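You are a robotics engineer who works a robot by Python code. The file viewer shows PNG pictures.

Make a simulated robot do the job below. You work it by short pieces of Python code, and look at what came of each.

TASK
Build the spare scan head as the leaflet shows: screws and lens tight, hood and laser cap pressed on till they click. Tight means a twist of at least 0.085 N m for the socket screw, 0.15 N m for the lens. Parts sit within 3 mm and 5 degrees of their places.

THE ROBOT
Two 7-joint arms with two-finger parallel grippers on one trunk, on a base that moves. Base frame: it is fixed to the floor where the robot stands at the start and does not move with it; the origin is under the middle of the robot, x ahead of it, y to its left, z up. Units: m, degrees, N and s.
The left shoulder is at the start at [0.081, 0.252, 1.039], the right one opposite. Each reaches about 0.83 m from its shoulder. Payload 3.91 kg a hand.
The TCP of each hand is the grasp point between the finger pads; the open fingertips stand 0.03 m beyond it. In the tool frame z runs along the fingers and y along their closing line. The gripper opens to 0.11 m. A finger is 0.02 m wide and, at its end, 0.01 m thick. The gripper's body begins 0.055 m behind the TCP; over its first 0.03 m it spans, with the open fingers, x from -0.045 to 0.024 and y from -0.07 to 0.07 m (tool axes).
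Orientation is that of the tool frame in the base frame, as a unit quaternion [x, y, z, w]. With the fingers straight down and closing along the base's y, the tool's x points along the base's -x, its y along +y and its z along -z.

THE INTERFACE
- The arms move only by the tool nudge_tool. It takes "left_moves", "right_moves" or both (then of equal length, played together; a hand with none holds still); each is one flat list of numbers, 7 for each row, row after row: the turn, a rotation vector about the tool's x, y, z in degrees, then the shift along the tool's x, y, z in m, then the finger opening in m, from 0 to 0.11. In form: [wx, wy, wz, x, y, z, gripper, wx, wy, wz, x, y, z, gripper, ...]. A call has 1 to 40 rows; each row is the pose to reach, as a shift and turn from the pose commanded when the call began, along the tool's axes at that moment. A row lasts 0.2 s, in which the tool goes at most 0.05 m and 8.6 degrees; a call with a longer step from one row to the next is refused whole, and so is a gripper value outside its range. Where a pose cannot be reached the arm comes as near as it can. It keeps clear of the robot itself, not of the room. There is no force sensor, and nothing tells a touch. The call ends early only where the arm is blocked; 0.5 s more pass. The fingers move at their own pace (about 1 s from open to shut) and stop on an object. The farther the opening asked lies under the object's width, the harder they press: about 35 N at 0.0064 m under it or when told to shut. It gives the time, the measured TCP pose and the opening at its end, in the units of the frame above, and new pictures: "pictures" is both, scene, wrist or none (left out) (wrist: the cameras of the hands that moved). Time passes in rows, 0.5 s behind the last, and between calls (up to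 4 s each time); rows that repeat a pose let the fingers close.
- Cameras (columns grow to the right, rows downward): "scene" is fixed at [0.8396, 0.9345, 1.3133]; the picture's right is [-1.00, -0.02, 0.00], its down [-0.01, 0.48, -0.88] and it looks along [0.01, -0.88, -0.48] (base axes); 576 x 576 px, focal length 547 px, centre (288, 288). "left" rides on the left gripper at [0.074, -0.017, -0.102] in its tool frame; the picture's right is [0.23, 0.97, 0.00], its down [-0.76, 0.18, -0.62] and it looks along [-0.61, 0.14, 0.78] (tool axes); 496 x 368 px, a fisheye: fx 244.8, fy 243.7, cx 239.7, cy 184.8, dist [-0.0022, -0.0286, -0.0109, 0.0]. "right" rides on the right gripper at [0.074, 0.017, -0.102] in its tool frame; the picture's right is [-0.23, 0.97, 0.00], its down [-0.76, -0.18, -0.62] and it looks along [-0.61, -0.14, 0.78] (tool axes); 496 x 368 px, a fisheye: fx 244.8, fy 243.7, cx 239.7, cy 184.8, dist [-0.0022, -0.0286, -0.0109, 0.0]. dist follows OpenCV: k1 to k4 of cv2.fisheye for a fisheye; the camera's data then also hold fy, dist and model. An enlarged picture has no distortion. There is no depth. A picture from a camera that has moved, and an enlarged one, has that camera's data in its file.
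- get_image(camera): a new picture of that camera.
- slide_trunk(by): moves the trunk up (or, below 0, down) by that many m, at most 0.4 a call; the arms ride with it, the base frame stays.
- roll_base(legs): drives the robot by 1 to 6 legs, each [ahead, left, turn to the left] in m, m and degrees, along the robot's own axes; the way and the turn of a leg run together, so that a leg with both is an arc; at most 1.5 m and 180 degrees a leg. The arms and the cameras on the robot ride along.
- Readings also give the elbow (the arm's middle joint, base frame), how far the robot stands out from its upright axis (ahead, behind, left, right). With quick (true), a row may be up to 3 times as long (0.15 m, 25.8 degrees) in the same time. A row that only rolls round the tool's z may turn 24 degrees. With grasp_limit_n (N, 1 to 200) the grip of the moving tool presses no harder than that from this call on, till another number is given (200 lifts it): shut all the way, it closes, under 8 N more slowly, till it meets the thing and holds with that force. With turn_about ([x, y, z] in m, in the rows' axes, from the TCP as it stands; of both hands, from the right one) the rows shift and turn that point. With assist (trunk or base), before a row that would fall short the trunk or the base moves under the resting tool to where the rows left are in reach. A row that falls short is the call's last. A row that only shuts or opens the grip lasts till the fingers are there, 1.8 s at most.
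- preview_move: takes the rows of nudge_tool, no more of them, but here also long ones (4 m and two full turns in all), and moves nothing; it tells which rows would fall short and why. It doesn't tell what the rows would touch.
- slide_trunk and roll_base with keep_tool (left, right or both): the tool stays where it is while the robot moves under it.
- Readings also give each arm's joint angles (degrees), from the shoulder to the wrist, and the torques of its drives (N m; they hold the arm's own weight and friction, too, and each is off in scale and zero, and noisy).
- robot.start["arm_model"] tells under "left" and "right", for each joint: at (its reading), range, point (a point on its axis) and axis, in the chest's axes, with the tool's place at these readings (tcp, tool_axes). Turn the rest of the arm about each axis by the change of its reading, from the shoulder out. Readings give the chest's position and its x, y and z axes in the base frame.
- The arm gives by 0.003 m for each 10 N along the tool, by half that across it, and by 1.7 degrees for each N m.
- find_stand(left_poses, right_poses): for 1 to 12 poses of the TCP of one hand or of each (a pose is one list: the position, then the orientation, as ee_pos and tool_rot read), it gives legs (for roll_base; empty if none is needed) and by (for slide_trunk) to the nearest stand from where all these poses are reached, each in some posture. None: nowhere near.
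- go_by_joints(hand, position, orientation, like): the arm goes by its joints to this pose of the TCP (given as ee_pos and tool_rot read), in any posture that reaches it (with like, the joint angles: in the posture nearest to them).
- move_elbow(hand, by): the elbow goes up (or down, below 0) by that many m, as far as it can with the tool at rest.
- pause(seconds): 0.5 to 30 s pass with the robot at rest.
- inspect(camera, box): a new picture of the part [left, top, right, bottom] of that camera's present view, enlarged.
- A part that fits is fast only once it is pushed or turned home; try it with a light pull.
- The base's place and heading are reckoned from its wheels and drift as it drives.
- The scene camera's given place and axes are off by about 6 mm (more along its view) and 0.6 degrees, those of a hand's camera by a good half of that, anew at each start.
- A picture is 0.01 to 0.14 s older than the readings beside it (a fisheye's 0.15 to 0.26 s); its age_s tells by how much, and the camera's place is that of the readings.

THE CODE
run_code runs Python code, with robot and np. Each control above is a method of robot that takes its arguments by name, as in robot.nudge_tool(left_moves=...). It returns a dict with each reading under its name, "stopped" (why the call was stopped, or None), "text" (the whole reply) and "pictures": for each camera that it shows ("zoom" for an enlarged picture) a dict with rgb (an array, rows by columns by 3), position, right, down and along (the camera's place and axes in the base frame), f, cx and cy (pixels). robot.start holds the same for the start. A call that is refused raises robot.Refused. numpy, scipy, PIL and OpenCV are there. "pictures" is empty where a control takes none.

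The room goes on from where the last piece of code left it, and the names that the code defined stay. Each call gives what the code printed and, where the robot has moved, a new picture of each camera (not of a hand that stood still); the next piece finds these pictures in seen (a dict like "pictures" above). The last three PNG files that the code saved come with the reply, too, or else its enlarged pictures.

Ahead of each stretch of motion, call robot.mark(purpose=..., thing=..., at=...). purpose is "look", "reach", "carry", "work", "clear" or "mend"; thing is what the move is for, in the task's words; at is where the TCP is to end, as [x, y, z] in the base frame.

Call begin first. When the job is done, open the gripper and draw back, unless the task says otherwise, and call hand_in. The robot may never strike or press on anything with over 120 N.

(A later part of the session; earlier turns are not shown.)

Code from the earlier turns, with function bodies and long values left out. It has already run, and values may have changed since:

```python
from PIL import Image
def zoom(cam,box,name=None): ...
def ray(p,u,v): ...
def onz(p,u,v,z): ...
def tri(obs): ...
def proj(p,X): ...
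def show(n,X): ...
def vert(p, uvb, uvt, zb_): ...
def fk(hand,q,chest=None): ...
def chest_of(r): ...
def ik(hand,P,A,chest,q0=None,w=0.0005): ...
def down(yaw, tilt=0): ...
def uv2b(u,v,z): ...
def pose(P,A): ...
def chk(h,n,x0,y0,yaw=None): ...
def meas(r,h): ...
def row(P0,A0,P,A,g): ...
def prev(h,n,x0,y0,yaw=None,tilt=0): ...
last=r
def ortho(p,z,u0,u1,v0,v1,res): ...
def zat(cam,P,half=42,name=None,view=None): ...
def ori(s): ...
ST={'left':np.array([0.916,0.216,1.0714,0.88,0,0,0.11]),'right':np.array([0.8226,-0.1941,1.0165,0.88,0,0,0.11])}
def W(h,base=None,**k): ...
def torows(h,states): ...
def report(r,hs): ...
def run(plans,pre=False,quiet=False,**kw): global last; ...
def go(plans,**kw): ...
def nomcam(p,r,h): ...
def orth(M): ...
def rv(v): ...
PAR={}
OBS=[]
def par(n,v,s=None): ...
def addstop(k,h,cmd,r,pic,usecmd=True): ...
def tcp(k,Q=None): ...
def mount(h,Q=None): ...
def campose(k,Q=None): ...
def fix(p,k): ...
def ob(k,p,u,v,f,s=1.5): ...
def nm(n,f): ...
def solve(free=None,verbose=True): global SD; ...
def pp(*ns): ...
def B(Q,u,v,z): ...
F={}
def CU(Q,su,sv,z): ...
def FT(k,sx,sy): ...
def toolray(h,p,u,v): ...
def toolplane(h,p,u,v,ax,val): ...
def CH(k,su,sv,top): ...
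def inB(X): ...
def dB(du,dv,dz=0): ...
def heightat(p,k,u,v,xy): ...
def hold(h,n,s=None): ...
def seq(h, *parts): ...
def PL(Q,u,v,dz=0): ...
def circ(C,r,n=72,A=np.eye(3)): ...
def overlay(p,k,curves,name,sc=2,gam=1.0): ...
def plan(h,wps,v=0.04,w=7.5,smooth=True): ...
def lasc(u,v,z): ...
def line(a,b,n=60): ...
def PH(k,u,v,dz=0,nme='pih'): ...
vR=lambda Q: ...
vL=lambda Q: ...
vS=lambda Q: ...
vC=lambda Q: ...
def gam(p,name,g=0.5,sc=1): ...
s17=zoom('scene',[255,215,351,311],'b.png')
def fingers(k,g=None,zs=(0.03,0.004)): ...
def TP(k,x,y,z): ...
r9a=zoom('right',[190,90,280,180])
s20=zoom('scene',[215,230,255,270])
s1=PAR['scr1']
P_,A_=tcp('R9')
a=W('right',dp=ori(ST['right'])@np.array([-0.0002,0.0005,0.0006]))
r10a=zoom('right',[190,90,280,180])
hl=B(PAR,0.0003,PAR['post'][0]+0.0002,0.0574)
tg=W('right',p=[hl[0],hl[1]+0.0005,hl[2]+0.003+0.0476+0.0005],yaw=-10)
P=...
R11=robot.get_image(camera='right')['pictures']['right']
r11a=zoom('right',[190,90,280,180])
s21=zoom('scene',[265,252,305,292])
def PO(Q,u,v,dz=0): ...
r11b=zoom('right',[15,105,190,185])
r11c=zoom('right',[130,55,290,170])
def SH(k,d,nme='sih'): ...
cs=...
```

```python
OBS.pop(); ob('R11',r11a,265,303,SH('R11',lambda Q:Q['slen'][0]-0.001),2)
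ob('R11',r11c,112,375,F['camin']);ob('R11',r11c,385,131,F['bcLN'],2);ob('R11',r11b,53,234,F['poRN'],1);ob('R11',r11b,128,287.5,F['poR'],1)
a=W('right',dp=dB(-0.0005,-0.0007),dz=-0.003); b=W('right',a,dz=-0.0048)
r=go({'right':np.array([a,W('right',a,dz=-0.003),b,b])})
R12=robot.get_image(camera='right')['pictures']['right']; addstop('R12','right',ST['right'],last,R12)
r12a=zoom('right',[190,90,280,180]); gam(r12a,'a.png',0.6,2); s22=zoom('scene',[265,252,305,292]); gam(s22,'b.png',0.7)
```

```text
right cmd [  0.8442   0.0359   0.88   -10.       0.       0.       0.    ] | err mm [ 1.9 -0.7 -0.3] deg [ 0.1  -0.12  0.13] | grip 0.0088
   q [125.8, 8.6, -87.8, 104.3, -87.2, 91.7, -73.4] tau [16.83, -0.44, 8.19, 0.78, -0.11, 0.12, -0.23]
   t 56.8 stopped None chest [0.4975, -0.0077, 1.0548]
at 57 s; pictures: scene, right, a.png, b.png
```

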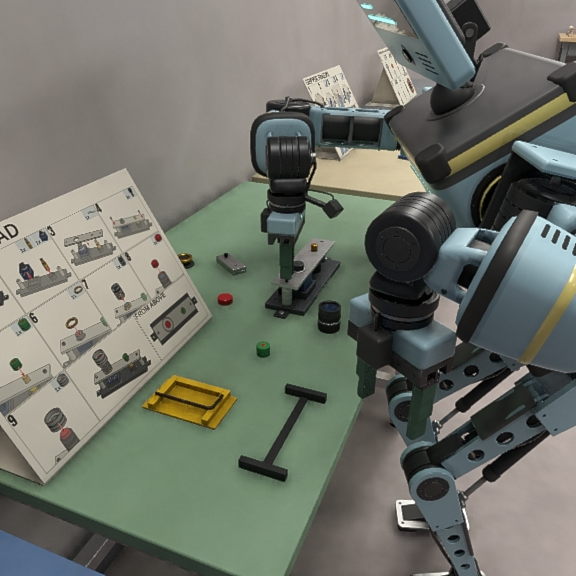

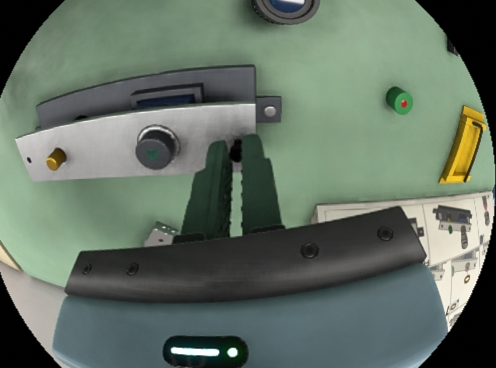

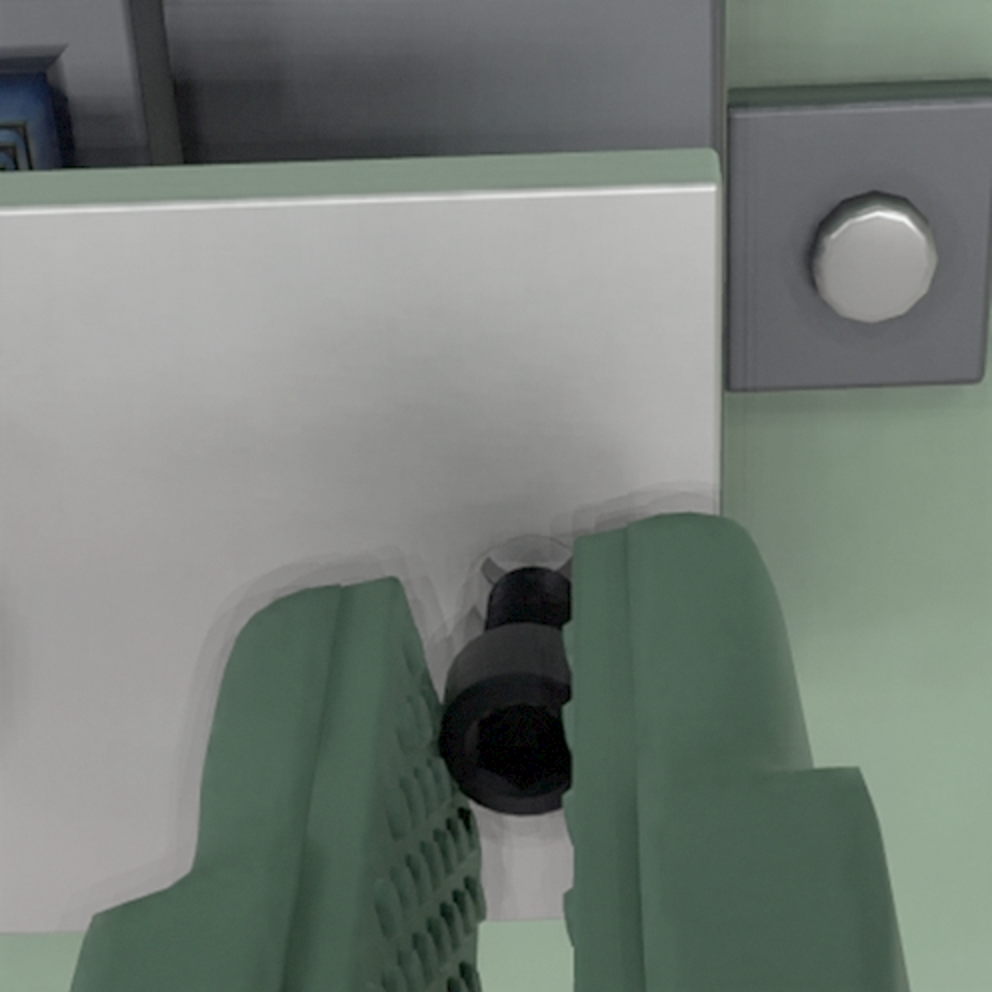

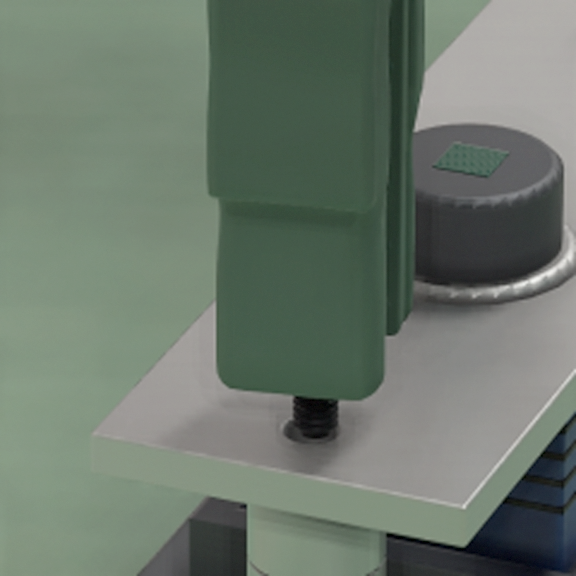

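```python
z_mouth=ST['right'][2]
a=W('right',dx=0.0002); 
robot.mark(purpose="work",thing="socket screw",at=[float(a[0]),float(a[1]),0.869])
r=go({'right':np.array([W('right',a,dz=-d) for d in(0.002,0.004,0.006,0.008,0.0092,0.0092)])})
R13=robot.get_image(camera='right')['pictures']['right']; addstop('R13','right',ST['right'],last,R13,usecmd=False)
r13a=zoom('right',[190,90,280,180]); gam(r13a,'a.png',0.6,2); s23=zoom('scene',[265,252,305,292]); gam(s23,'b.png',0.7)
```

```text
right cmd [  0.8444   0.0359   0.8708 -10.       0.       0.       0.    ] | err mm [ 1.3 -0.1  1.8] deg [ 0.22 -0.13  0.13] | grip 0.0087
   q [125.0, 8.7, -88.4, 104.5, -88.1, 91.1, -73.5] tau [15.14, -0.48, 7.69, 1.0, -0.03, 0.57, -0.24]
   t 58.1 stopped None chest [0.4973, -0.0075, 1.0548]
at 58 s; pictures: scene, right, a.png, b.png
```

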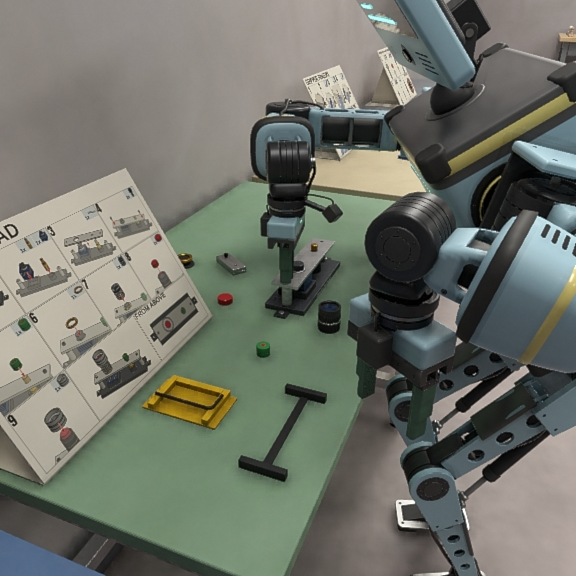

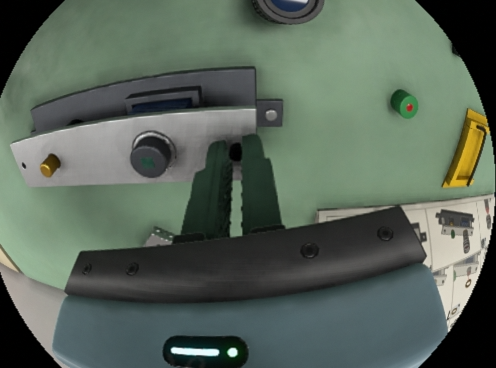

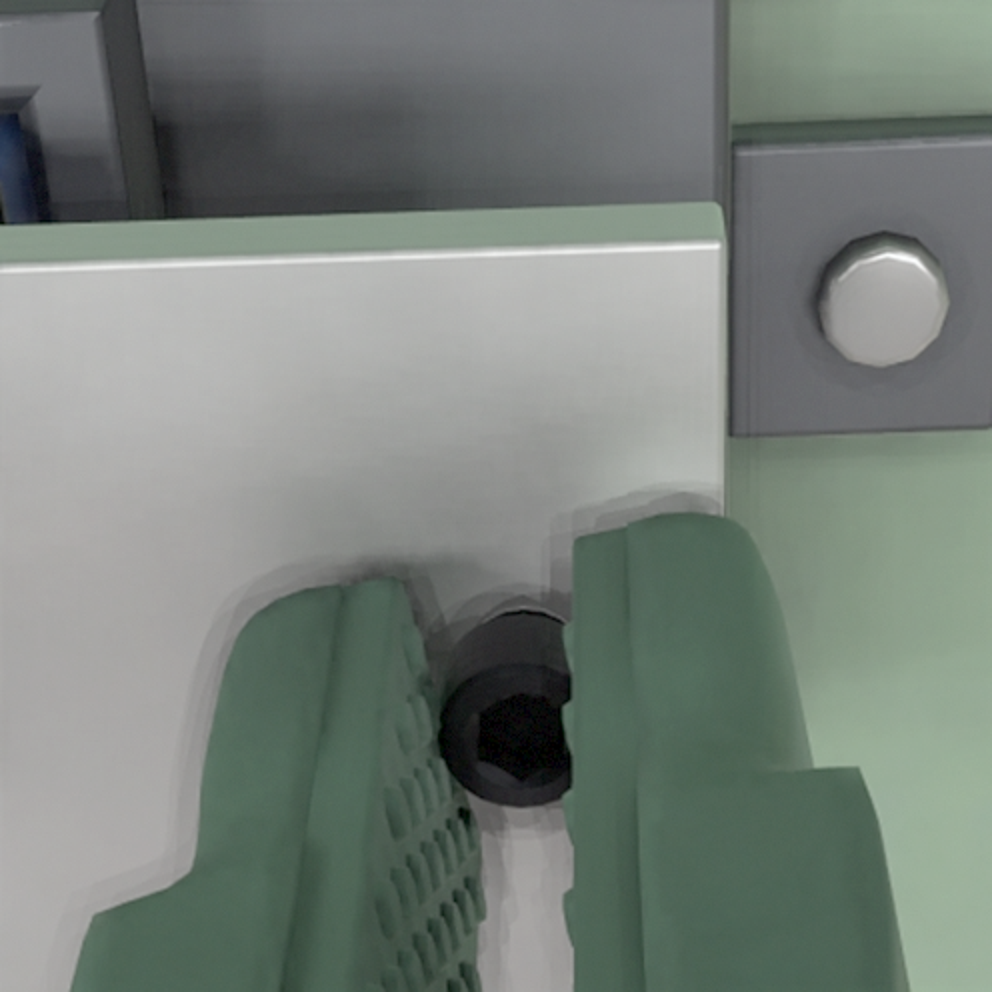

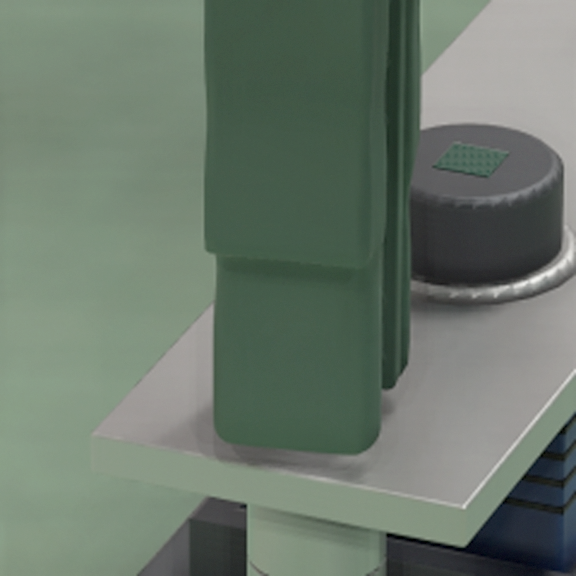

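```python
def roll(h,deg,step=21,dz=0,g=None,base=None):
    s=(ST[h] if base is None else base).copy(); n=int(np.ceil(abs(deg)/step))+1
    w=np.ones(n); w[0]=w[-1]=0.5; t=np.cumsum(w)/w.sum()
    out=np.array([W(h,s,dyaw=-deg*x,dz=dz*x) for x in t])
    if g is not None: out[:,6]=g
    return out
print([l for l in last['text'].split('\n') if 'allow' in l])
P=roll('right',235); print(run({'right':P},pre=True)); print(run({'right':roll('right',235,dz=-0.0007)},pre=True))
```

```text
["right joints allow a turn about the tool's z of: [240.0, -90.0]"]
13 rows: every row is in reach
True
13 rows: every row is in reach
True
at 58 s; pictures: scene
```

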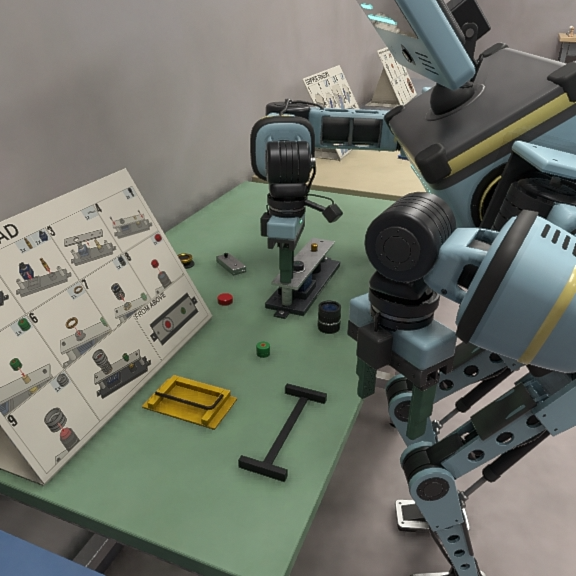

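```python
P=roll('right',235,dz=-0.0006); P=np.vstack([P,P[-1:]])
try: r=go({'right':P})
except robot.Refused as e:
    print('refused',e); P=roll('right',235); P=np.vstack([P,P[-1:]]); r=go({'right':P})
R14=robot.get_image(camera='right')['pictures']['right']; addstop('R14','right',ST['right'],last,R14,usecmd=False)
r14a=zoom('right',[190,90,280,180]); gam(r14a,'a.png',0.6,2); s24=zoom('scene',[265,252,305,292]); gam(s24,'b.png',0.7)
```

```text
right cmd [   0.8444    0.0359    0.8702 -245.        0.        0.        0.    ] | err mm [ 1.  -0.4  0.8] deg [ 0.25 -0.03 -0.35] | grip 0.0086
   q [128.6, 8.5, -92.6, 104.4, -85.3, 86.6, 161.8] tau [15.56, -0.32, 6.59, 1.0, 0.24, 0.69, -0.11]
   t 61.1 stopped None chest [0.4967, -0.007, 1.0561]
at 61 s; pictures: scene, right, a.png, b.png
```

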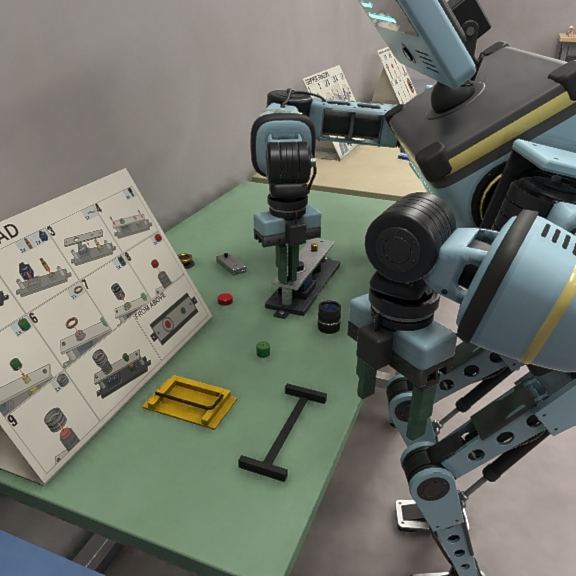

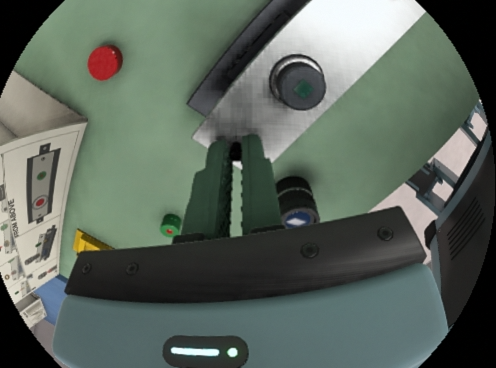

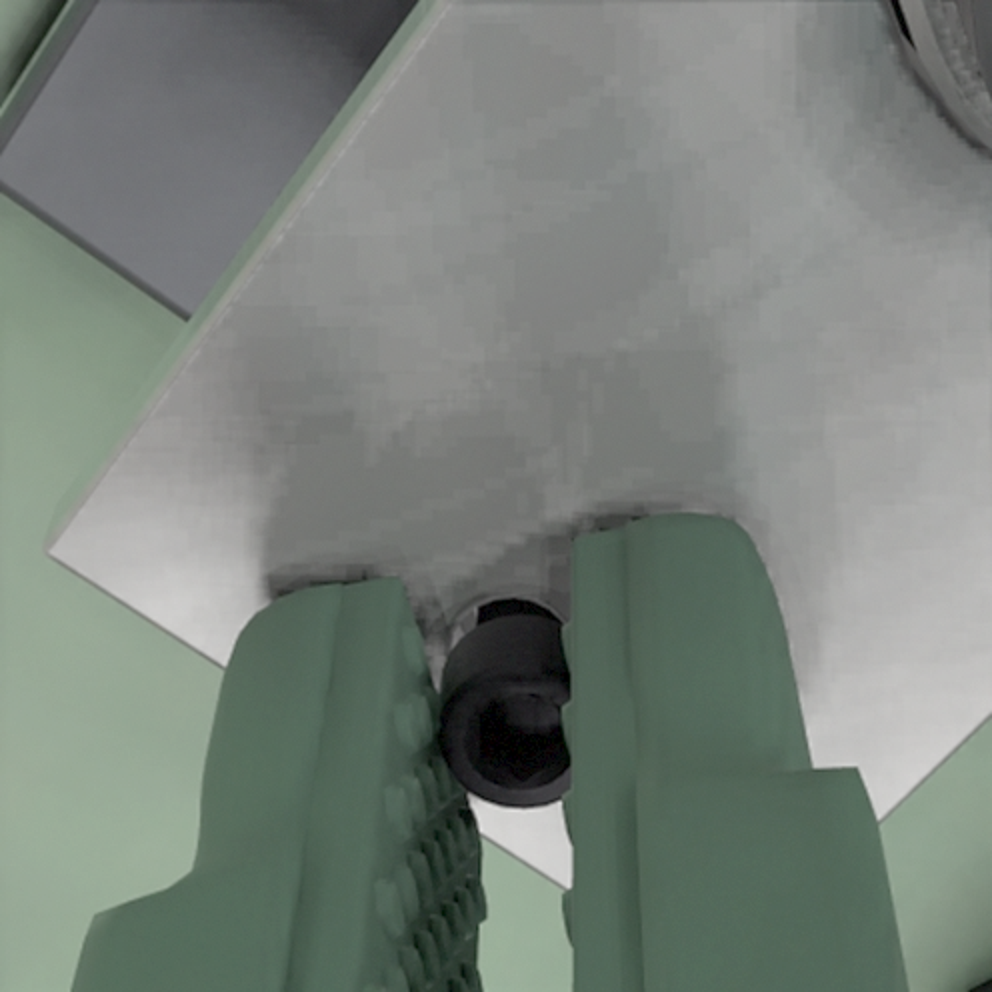

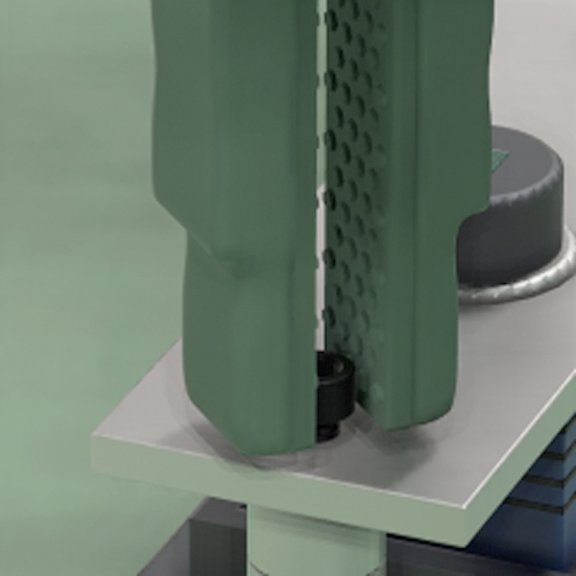

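```python
o=W('right',g=0.017)
P=np.vstack([[o],roll('right',-330,step=23,base=o,dz=0.0003)]); P=np.vstack([P,P[-1:]])
r=go({'right':P})
R15=robot.get_image(camera='right')['pictures']['right']; addstop('R15','right',ST['right'],last,R15)
r15a=zoom('right',[190,90,280,180]); gam(r15a,'a.png',0.6,2); s25=zoom('scene',[265,252,305,292]); gam(s25,'b.png',0.7,2)
```

```text
right cmd [ 0.8444  0.0359  0.8705 85.      0.      0.      0.017 ] | err mm [ 1.3 -0.3 -1.1] deg [0.   0.   0.38] | grip 0.0175
   q [124.6, 8.5, -87.8, 104.3, -88.4, 92.0, -168.6] tau [16.41, -1.7, 8.57, 1.14, -0.15, 0.17, -0.12]
   t 65.2 stopped None chest [0.4973, -0.0068, 1.0517]
at 65 s; pictures: scene, right, a.png, b.png
```

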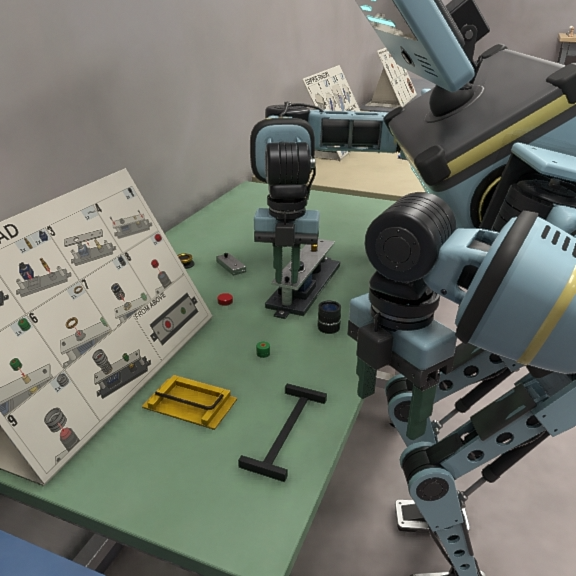

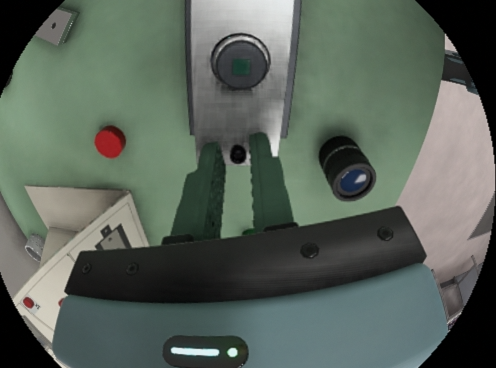

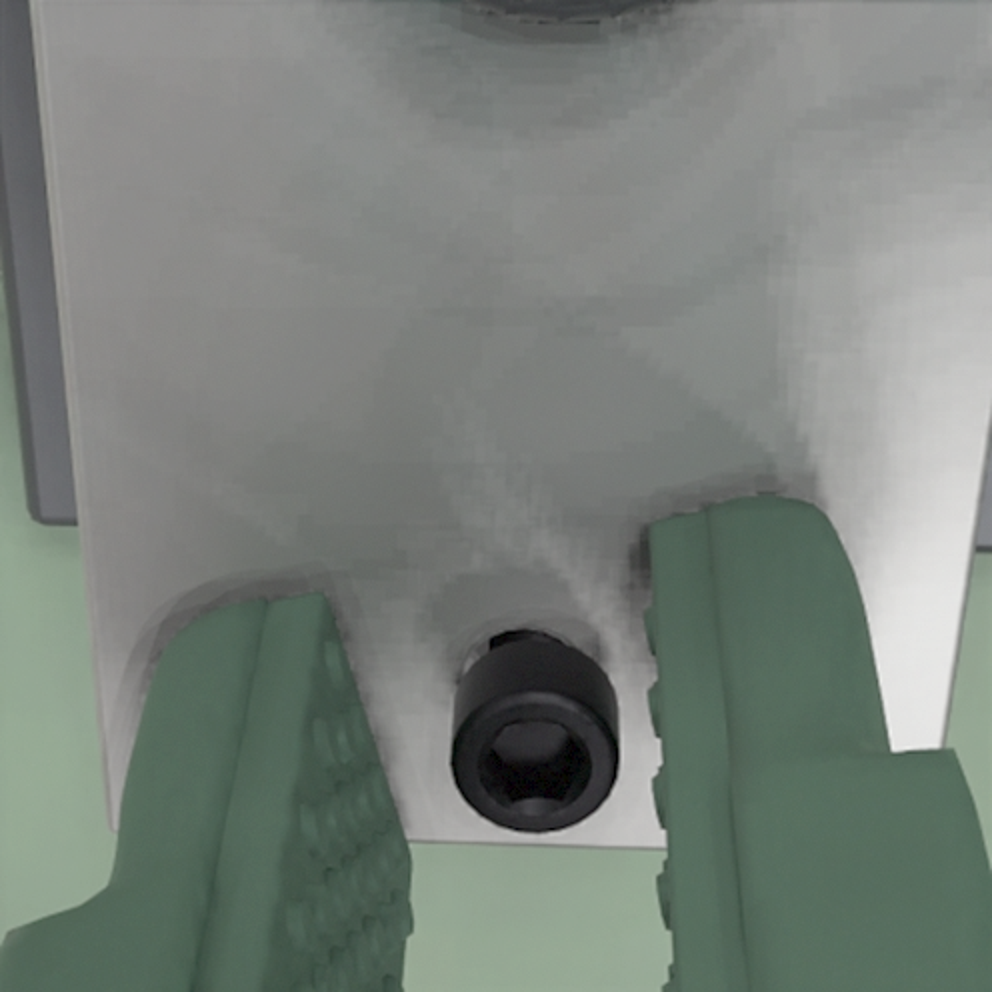

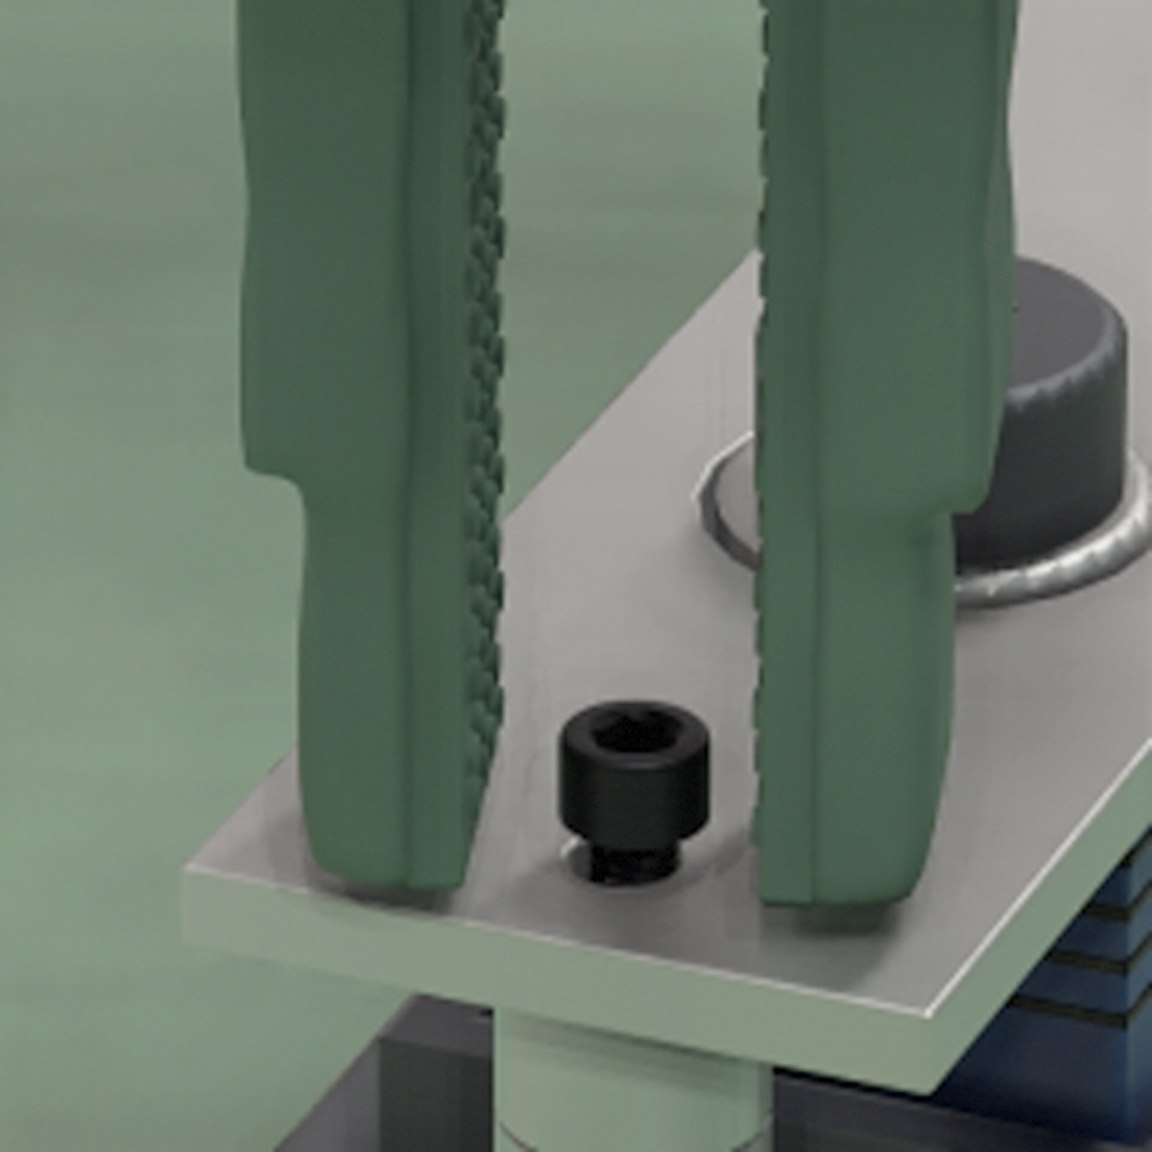

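```python
print(heightat(s25,'S',317.5,366,B(PAR,0,PAR['post'][0],0)))
r15b=zoom('right',[180,25,300,170])
ob('R15',r15a,54,414,F['poLF'],2)
par('hL1',[0,0.1001,0.0665],[.0003,.0003,.01]); f=nm('hL1',lambda Q:B(Q,*Q['hL1']))
ob('S',s25,317.5,366,f,1.5);ob('R15',r15a,267.5,381,f,1.5);ob('R15',r15a,163,297,FT('R15',1,-1),2);ob('R15',r15a,326,261,FT('R15',1,1),2)
ob('S',s25,382,452,TP('R15',-0.0098,0.00875+0.0008,0.03),2);ob('S',s25,231,444,TP('R15',-0.0098,-0.00875-0.0008,0.03),2)
solve(); pp('sR15','hL1','mright','pon')
P_,A_=tcp('R15'); print('head in tool',A_.T@(f(PAR)-P_),'tips above plate',P_[2]-0.03-PAR['zt'][0]-PAR['pon'][3])
```

```text
(np.float64(0.06678645775646552), np.float64(0.0001700538704008449))
rms 0.57 bad: [('L10', 'pih', [0.4, 3.1]), ('L11', 'filt', [0.9, 2.9]), ('S', 'tp', [-2.3, -3.3])]
sR15 [ 0.0007 -0.0003 -0.001   0.0188 -0.0193  0.2836] +- [0.0002 0.0003 0.0003 0.0836 0.083  0.0833]
hL1 [0.     0.1001 0.0668] +- [0.0002 0.0002 0.0004]
mright [ 0.0007  0.0025  0.0035  0.4236 -0.0262  0.088 ] +- [0.0003 0.0002 0.0003 0.0689 0.1036 0.0619]
pon [ 0.0005  0.0005 -0.0023  0.0576] +- [0.0002 0.0003 0.0014 0.0003]
head in tool [-0.0002  0.0005  0.0232] tips above plate 0.0023856015432009853
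at 65 s; pictures: 334_zoom.png
```

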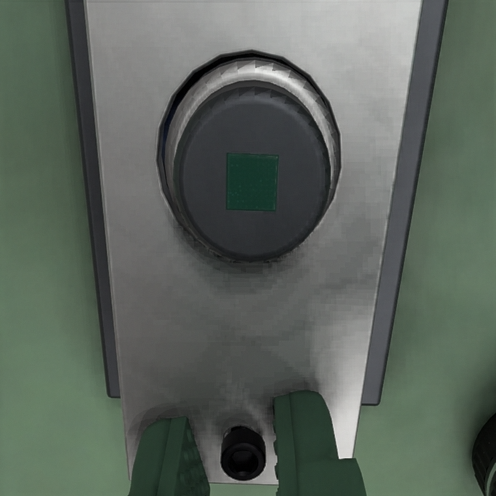

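```python
def stroke(h,deg=331,dz=-0.0008,step=23,**kw):
    c=W(h,g=0.0); P=np.vstack([[c],roll(h,deg,step=step,base=c,dz=dz)]); P=np.vstack([P,P[-1:]])
    return go({h:P},**kw)
def back(h,deg=331,dz=0.0008,g=0.017,step=23,**kw):
    o=W(h,g=g); P=np.vstack([[o],roll(h,-deg,step=step,base=o,dz=dz)]); P=np.vstack([P,P[-1:]])
    return go({h:P},**kw)
r=stroke('right'); s26=zoom('scene',[265,252,305,292]); r16a=zoom('right',[190,90,280,180])
r=back('right',dz=0.0006); s27=zoom('scene',[265,252,305,292]); r17a=zoom('right',[190,90,280,180])
def side(ims,name,g=0.6,crop=None,sc=1):
    a=[(255*(p['rgb']/255.)**g).astype(np.uint8) for p in ims]
    if crop: a=[x[crop[1]:crop[3],crop[0]:crop[2]] for x in a]
    a=np.hstack(a); Image.fromarray(a).resize((a.shape[1]*sc,a.shape[0]*sc),Image.BICUBIC).save(name)
side([s25,s26,s27],'a.png',crop=(220,300,420,500),sc=2); side([r15a,r16a,r17a],'b.png',crop=(160,250,360,450),sc=2)
```

```text
right cmd [   0.8444    0.0359    0.8697 -246.        0.        0.        0.    ] | err mm [-0.5 -1.2  0.1] deg [ 0.03 -0.16 -0.01] | grip 0.0086
   q [128.7, 8.4, -93.3, 104.4, -85.4, 86.2, 162.6] tau [18.78, -0.24, 10.0, -0.06, -0.14, 0.23, -0.16]
   t 69.7 stopped None chest [0.4968, -0.0073, 1.0566]
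right cmd [ 0.8444  0.0359  0.8703 85.      0.      0.      0.017 ] | err mm [ 0.3 -0.4 -1.7] deg [-0.07  0.25 -0.11] | grip 0.0166
   q [123.3, 8.5, -87.4, 104.2, -89.2, 92.5, -168.3] tau [17.28, -0.99, 8.25, 0.98, -0.01, 0.22, -0.22]
   t 74.6 stopped None chest [0.4975, -0.0068, 1.0555]
at 75 s; pictures: scene, a.png, b.png
```

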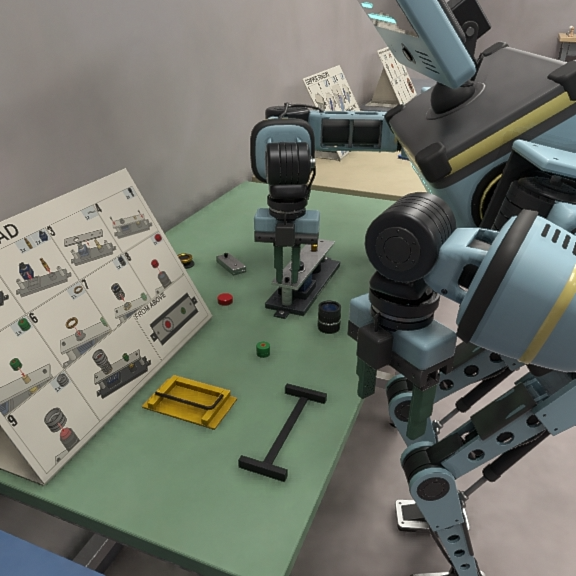

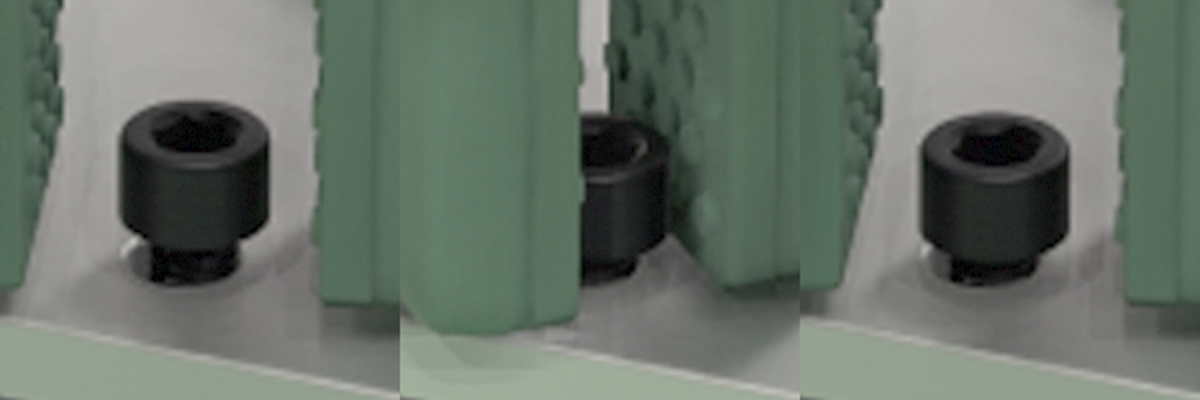

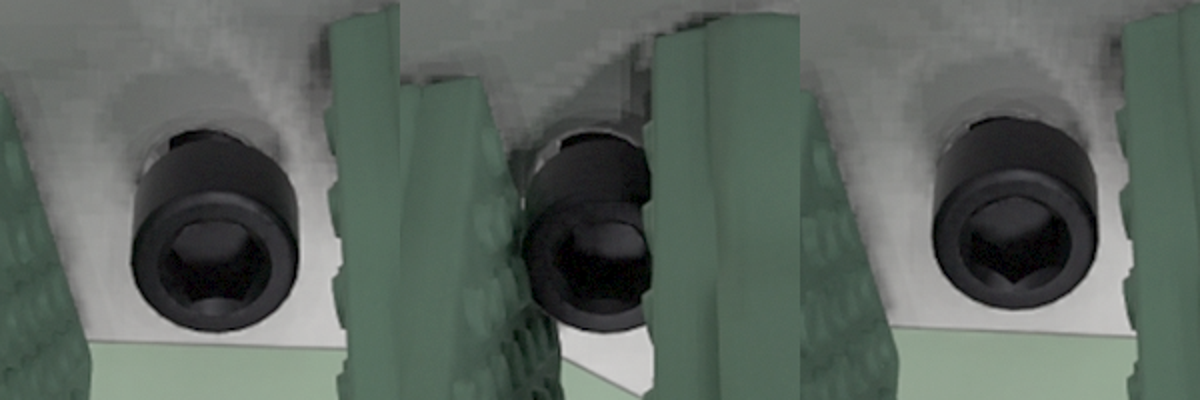

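```python
r=stroke('right'); r=back('right',dz=0.0006); s28=zoom('scene',[265,252,305,292]); r18a=zoom('right',[190,90,280,180])
r=stroke('right',dz=-0.0007); r=back('right',dz=0.0005); s29=zoom('scene',[265,252,305,292]); r19a=zoom('right',[190,90,280,180])
side([s27,s28,s29],'a.png',crop=(220,300,420,500),sc=2); side([r17a,r18a,r19a],'b.png',crop=(160,250,360,450),sc=2)
```

```text
right cmd [   0.8444    0.0359    0.8695 -246.        0.        0.        0.    ] | err mm [ 0.4 -0.3 -1.4] deg [ 0.13 -0.22 -0.33] | grip 0.0086
   q [127.6, 8.4, -92.3, 104.3, -86.3, 87.3, 162.9] tau [16.28, -1.04, 7.21, 0.66, -0.22, 0.06, -0.16]
   t 78.6 stopped None chest [0.4968, -0.0061, 1.0575]
right cmd [ 0.8444  0.0359  0.8701 85.      0.      0.      0.017 ] | err mm [ 2.2  0.5 -1.1] deg [0.   0.   0.22] | grip 0.0168
   q [123.4, 8.5, -88.0, 104.1, -89.3, 91.9, -168.8] tau [16.25, -0.66, 8.5, 1.05, -0.2, 0.32, -0.18]
   t 82.6 stopped None chest [0.4971, -0.006, 1.057]
right cmd [   0.8444    0.0359    0.8694 -246.        0.        0.        0.    ] | err mm [ 0.6 -1.7 -1.1] deg [ 0.38  0.16 -0.17] | grip 0.0085
   q [126.5, 8.7, -91.8, 104.4, -86.9, 87.6, 162.7] tau [17.77, 0.4, 8.44, 1.12, 0.0, 0.71, -0.18]
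   t 86.6 stopped None chest [0.4967, -0.0063, 1.0593]
right cmd [ 0.8444  0.0359  0.8699 85.      0.      0.      0.017 ] | err mm [ 1.2 -0.9  1.4] deg [ 0.08 -0.08  0.22] | grip 0.0166
   q [123.0, 8.6, -87.7, 104.2, -89.5, 92.1, -168.7] tau [16.59, -1.8, 7.47, 0.75, -0.06, 0.2, -0.2]
   t 90.9 stopped None chest [0.495, -0.0079, 1.0596]
at 91 s; pictures: scene, a.png, b.png
```

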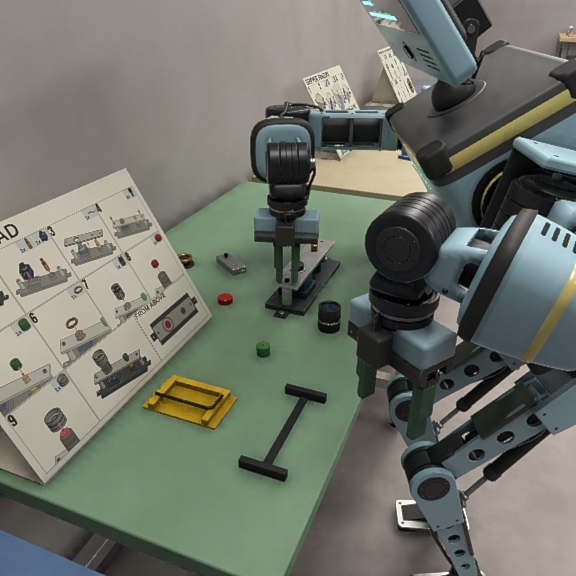

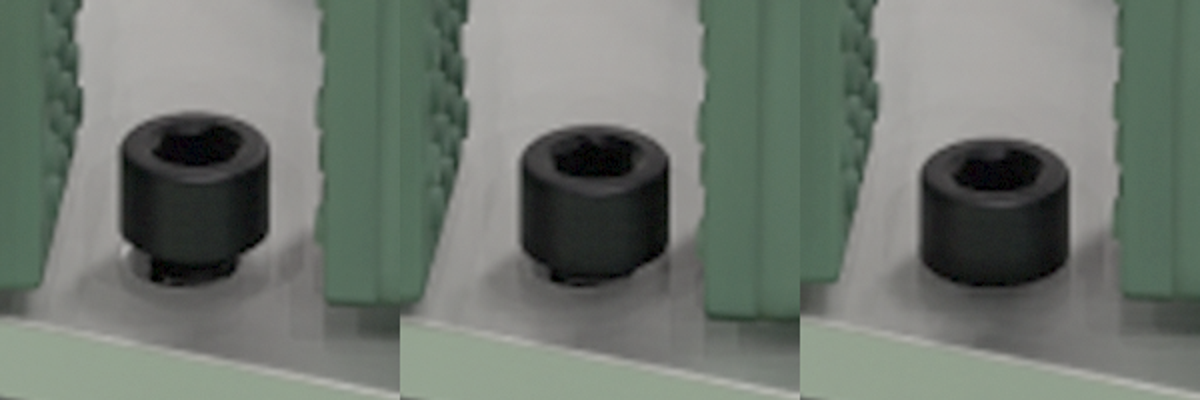

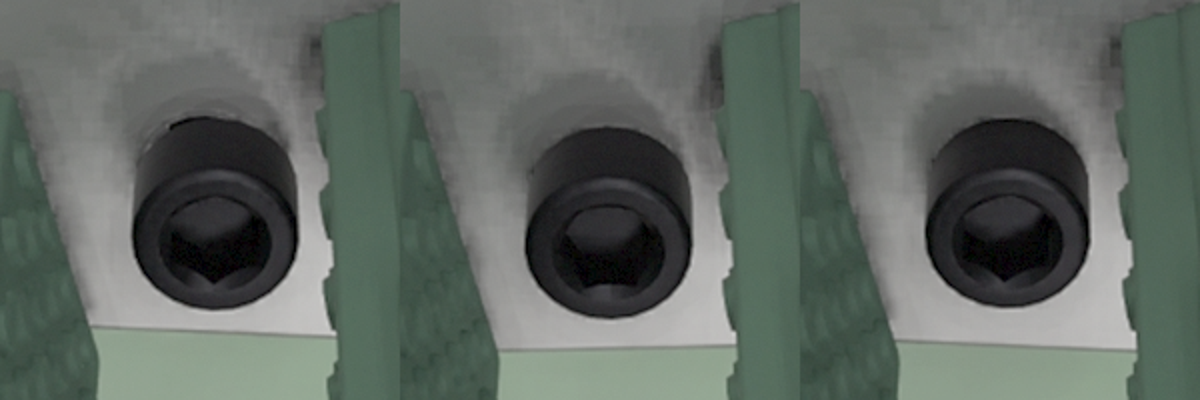

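```python
s2=PAR['scr2']; print(s2)
pre=W('right',p=[s2[0]-0.0002,s2[1]+0.0003,s2[2]+0.03+0.009],yaw=48,g=0.024)
P=seq('right',[(W('right',dz=0.025),0.015),W('right',dp=[0.03,-0.025,0.032],yaw=77,g=0.024),W('right',pre,dp=[-0.012,0.016,0.035],yaw=51),(W('right',pre,dz=0.008),0.015),(pre,0.004)],np.array([pre]))
robot.mark(purpose="reach",thing="second socket screw",at=[float(s2[0]),float(s2[1]),0.827])
r=go({'right':P})
R20=robot.get_image(camera='right')['pictures']['right']; print(addstop('R20','right',ST['right'],last,R20))
r20a=zoom('right',[185,85,285,185]); gam(r20a,'a.png',0.6,2); s30=zoom('scene',[207,230,247,270]); gam(s30,'b.png',0.7,2)
```

```text
[ 0.982  -0.1574  0.8021]
right cmd [ 0.9818 -0.1571  0.8411 48.      0.      0.      0.024 ] | err mm [ 2.1 -1.9 -2.1] deg [ 0.   0.  -0.2] | grip 0.0238
   q [121.1, 33.9, -89.7, 95.0, -91.8, 89.3, -165.8] tau [18.68, -1.91, 8.0, 1.28, -0.06, 0.2, -0.17]
   t 94.3 stopped None chest [0.4963, -0.0067, 1.0561]
[[ 0.0021 -0.0019 -0.0021  0.      0.     -0.203 ]
 [-0.     -0.0012 -0.0014  0.0557  0.0649 -0.2186]
 [ 0.      0.      0.      0.      0.      0.    ]]
at 94 s; pictures: scene, right, a.png, b.png
```

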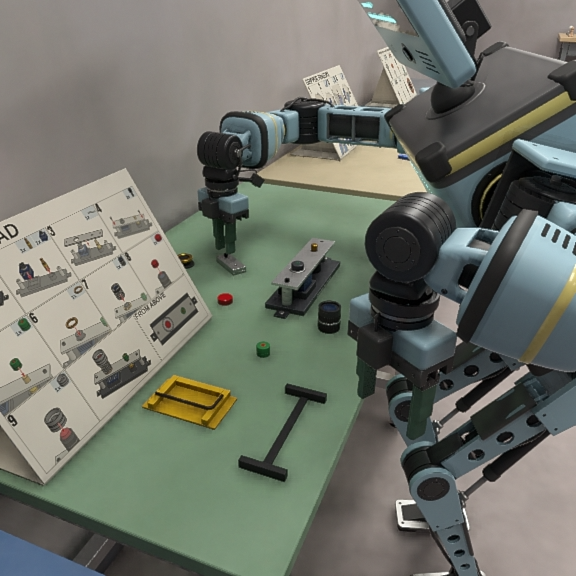

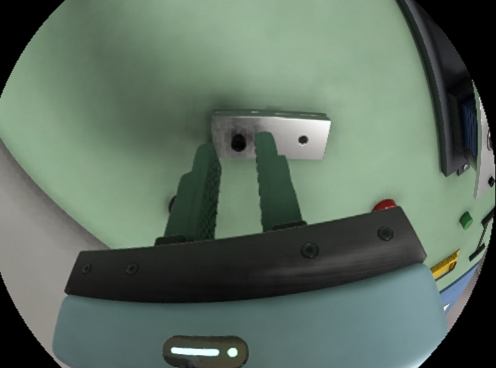

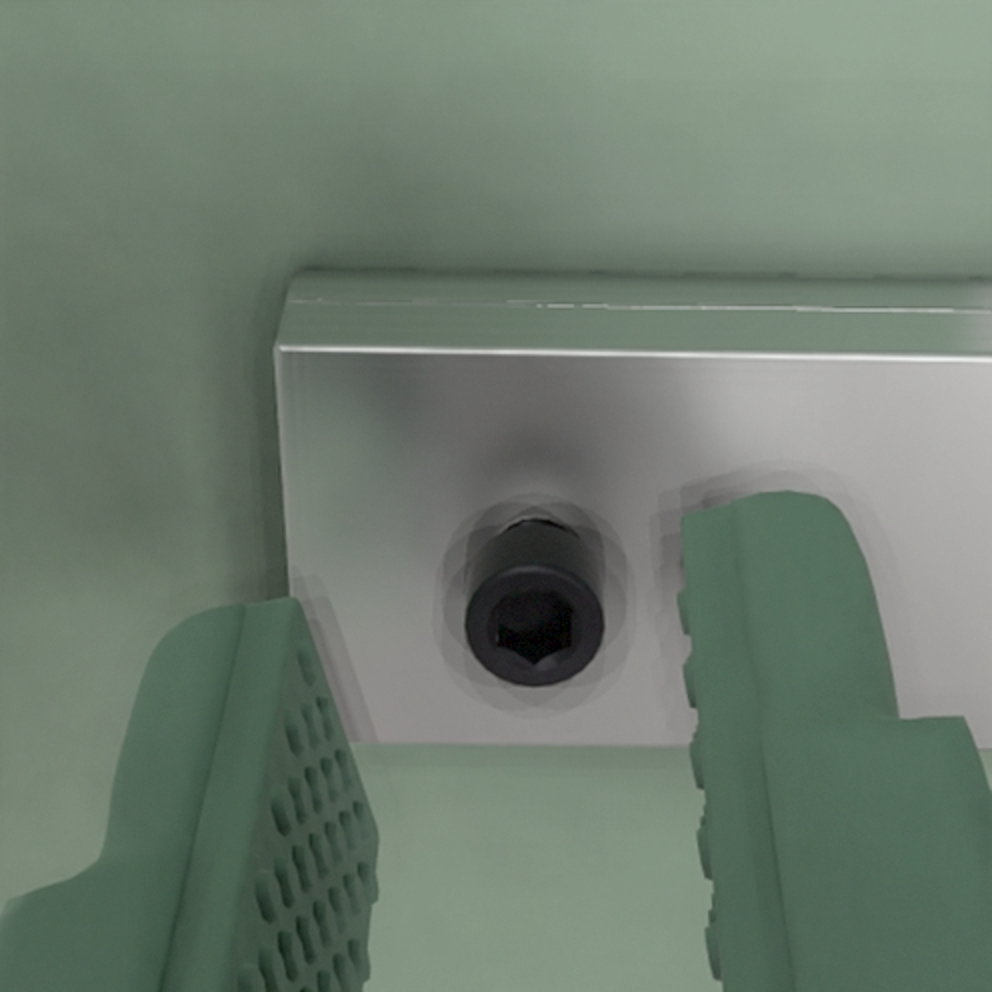

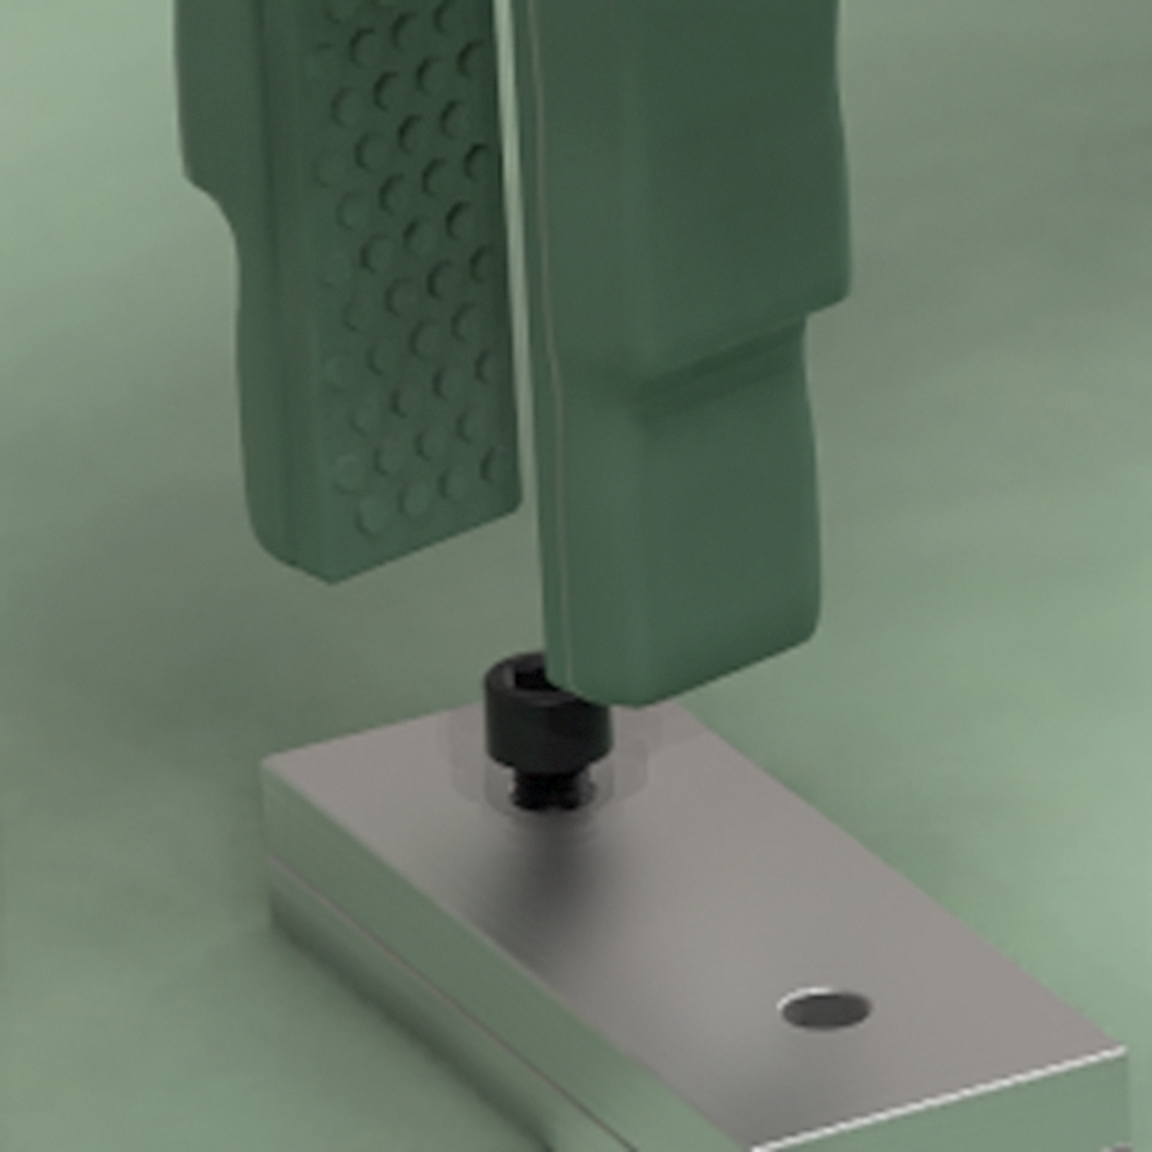

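```python
ob('R20',r20a,267.5,314,'scr2',1.2);ob('R20',r20a,149,298.5,FT('R20',1,-1),2);ob('R20',r20a,341,256,FT('R20',1,1),2)
ob('S',s30,166,292,TP('R20',-0.0098,-0.012-0.0008,0.03),2);ob('S',s30,261,254,TP('R20',0.0098,-0.012-0.0008,0.03),2.5)
solve(); pp('sR20','scr2')
s2=PAR['scr2'];P_,A_=tcp('R20'); print('screw in tool',A_.T@(s2-P_))
d=s2-P_; gp=W('right',dp=[d[0],d[1],d[2]+0.03-0.0052],g=0.024); print(gp)
r=go({'right':seq('right',[(gp,0.004)],np.array([W('right',gp,g=0)]*2))})
R21=robot.get_image(camera='right')['pictures']['right']; r21a=zoom('right',[190,90,280,180])
zt=PAR['zt'][0]
hr=B(PAR,0.0,-PAR['post'][0],PAR['pon'][3]); print(hr)
tg=W('right',p=[hr[0]-0.0008,hr[1]+0.0003,hr[2]+0.004+0.0425+0.0005],yaw=76)
P=seq('right',[(W('right',dz=0.02),0.008),(W('right',dp=[-0.02,0.0,0.06],dyaw=3),0.03),W('right',tg,dp=[0.016,0,0.012],yaw=74),(W('right',tg,dz=0.006),0.008),(tg,0.003)],np.array([tg]))
robot.mark(purpose="carry",thing="second socket screw",at=[float(hr[0]),float(hr[1]),0.871])
r=go({'right':P})
R22=robot.get_image(camera='right')['pictures']['right']; print(addstop('R22','right',ST['right'],last,R22))
r22a=zoom('right',[190,90,280,180]); gam(r22a,'a.png',0.7,2); s31=zoom('scene',[301,213,341,253]); gam(s31,'b.png',0.7,2); gam(r21a,'c.png',0.7)
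```

```text
rms 0.57 bad: [('L10', 'pih', [0.4, 3.1]), ('L11', 'filt', [1.0, 2.9]), ('S', 'tp', [-2.3, -3.1])]
sR20 [ 0.0007 -0.0007 -0.0017  0.026   0.0268 -0.1704] +- [0.0003 0.0003 0.0004 0.0832 0.0833 0.0835]
scr2 [ 0.9819 -0.1574  0.8024] +- [0.0003 0.0003 0.0004]
screw in tool [0.0001 0.0007 0.0371]
[ 0.9812 -0.1567  0.8288 48.      0.      0.      0.024 ]
right cmd [ 0.9812 -0.1567  0.8288 48.      0.      0.      0.    ] | err mm [0.5 0.4 0.6] deg [-0.05  0.1  -0.2 ] | grip 0.0084
   q [120.2, 33.8, -90.1, 95.1, -92.7, 88.5, -165.6] tau [19.15, -1.84, 8.1, 1.27, 0.05, 0.01, -0.18]
   t 96.1 stopped None chest [0.4963, -0.0068, 1.0561]
[ 0.7729 -0.1511  0.8372]
right cmd [ 0.7721 -0.1508  0.8842 76.      0.      0.      0.    ] | err mm [-0.2 -0.6 -2.1] deg [-0.02 -0.16 -0.22] | grip 0.0084
   q [125.0, 42.8, -85.1, 139.7, -84.7, 92.9, -157.8] tau [12.97, -2.46, 6.21, -0.29, -0.17, 0.23, -0.12]
   t 99.6 stopped None chest [0.4974, -0.0069, 1.0558]
[[-0.0002 -0.0006 -0.0021 -0.0198 -0.1609 -0.2199]
 [-0.001   0.0004 -0.0003  0.1438 -0.1522 -0.2207]
 [ 0.      0.      0.      0.      0.      0.    ]]
at 100 s; pictures: scene, right, a.png, b.png, c.png
```

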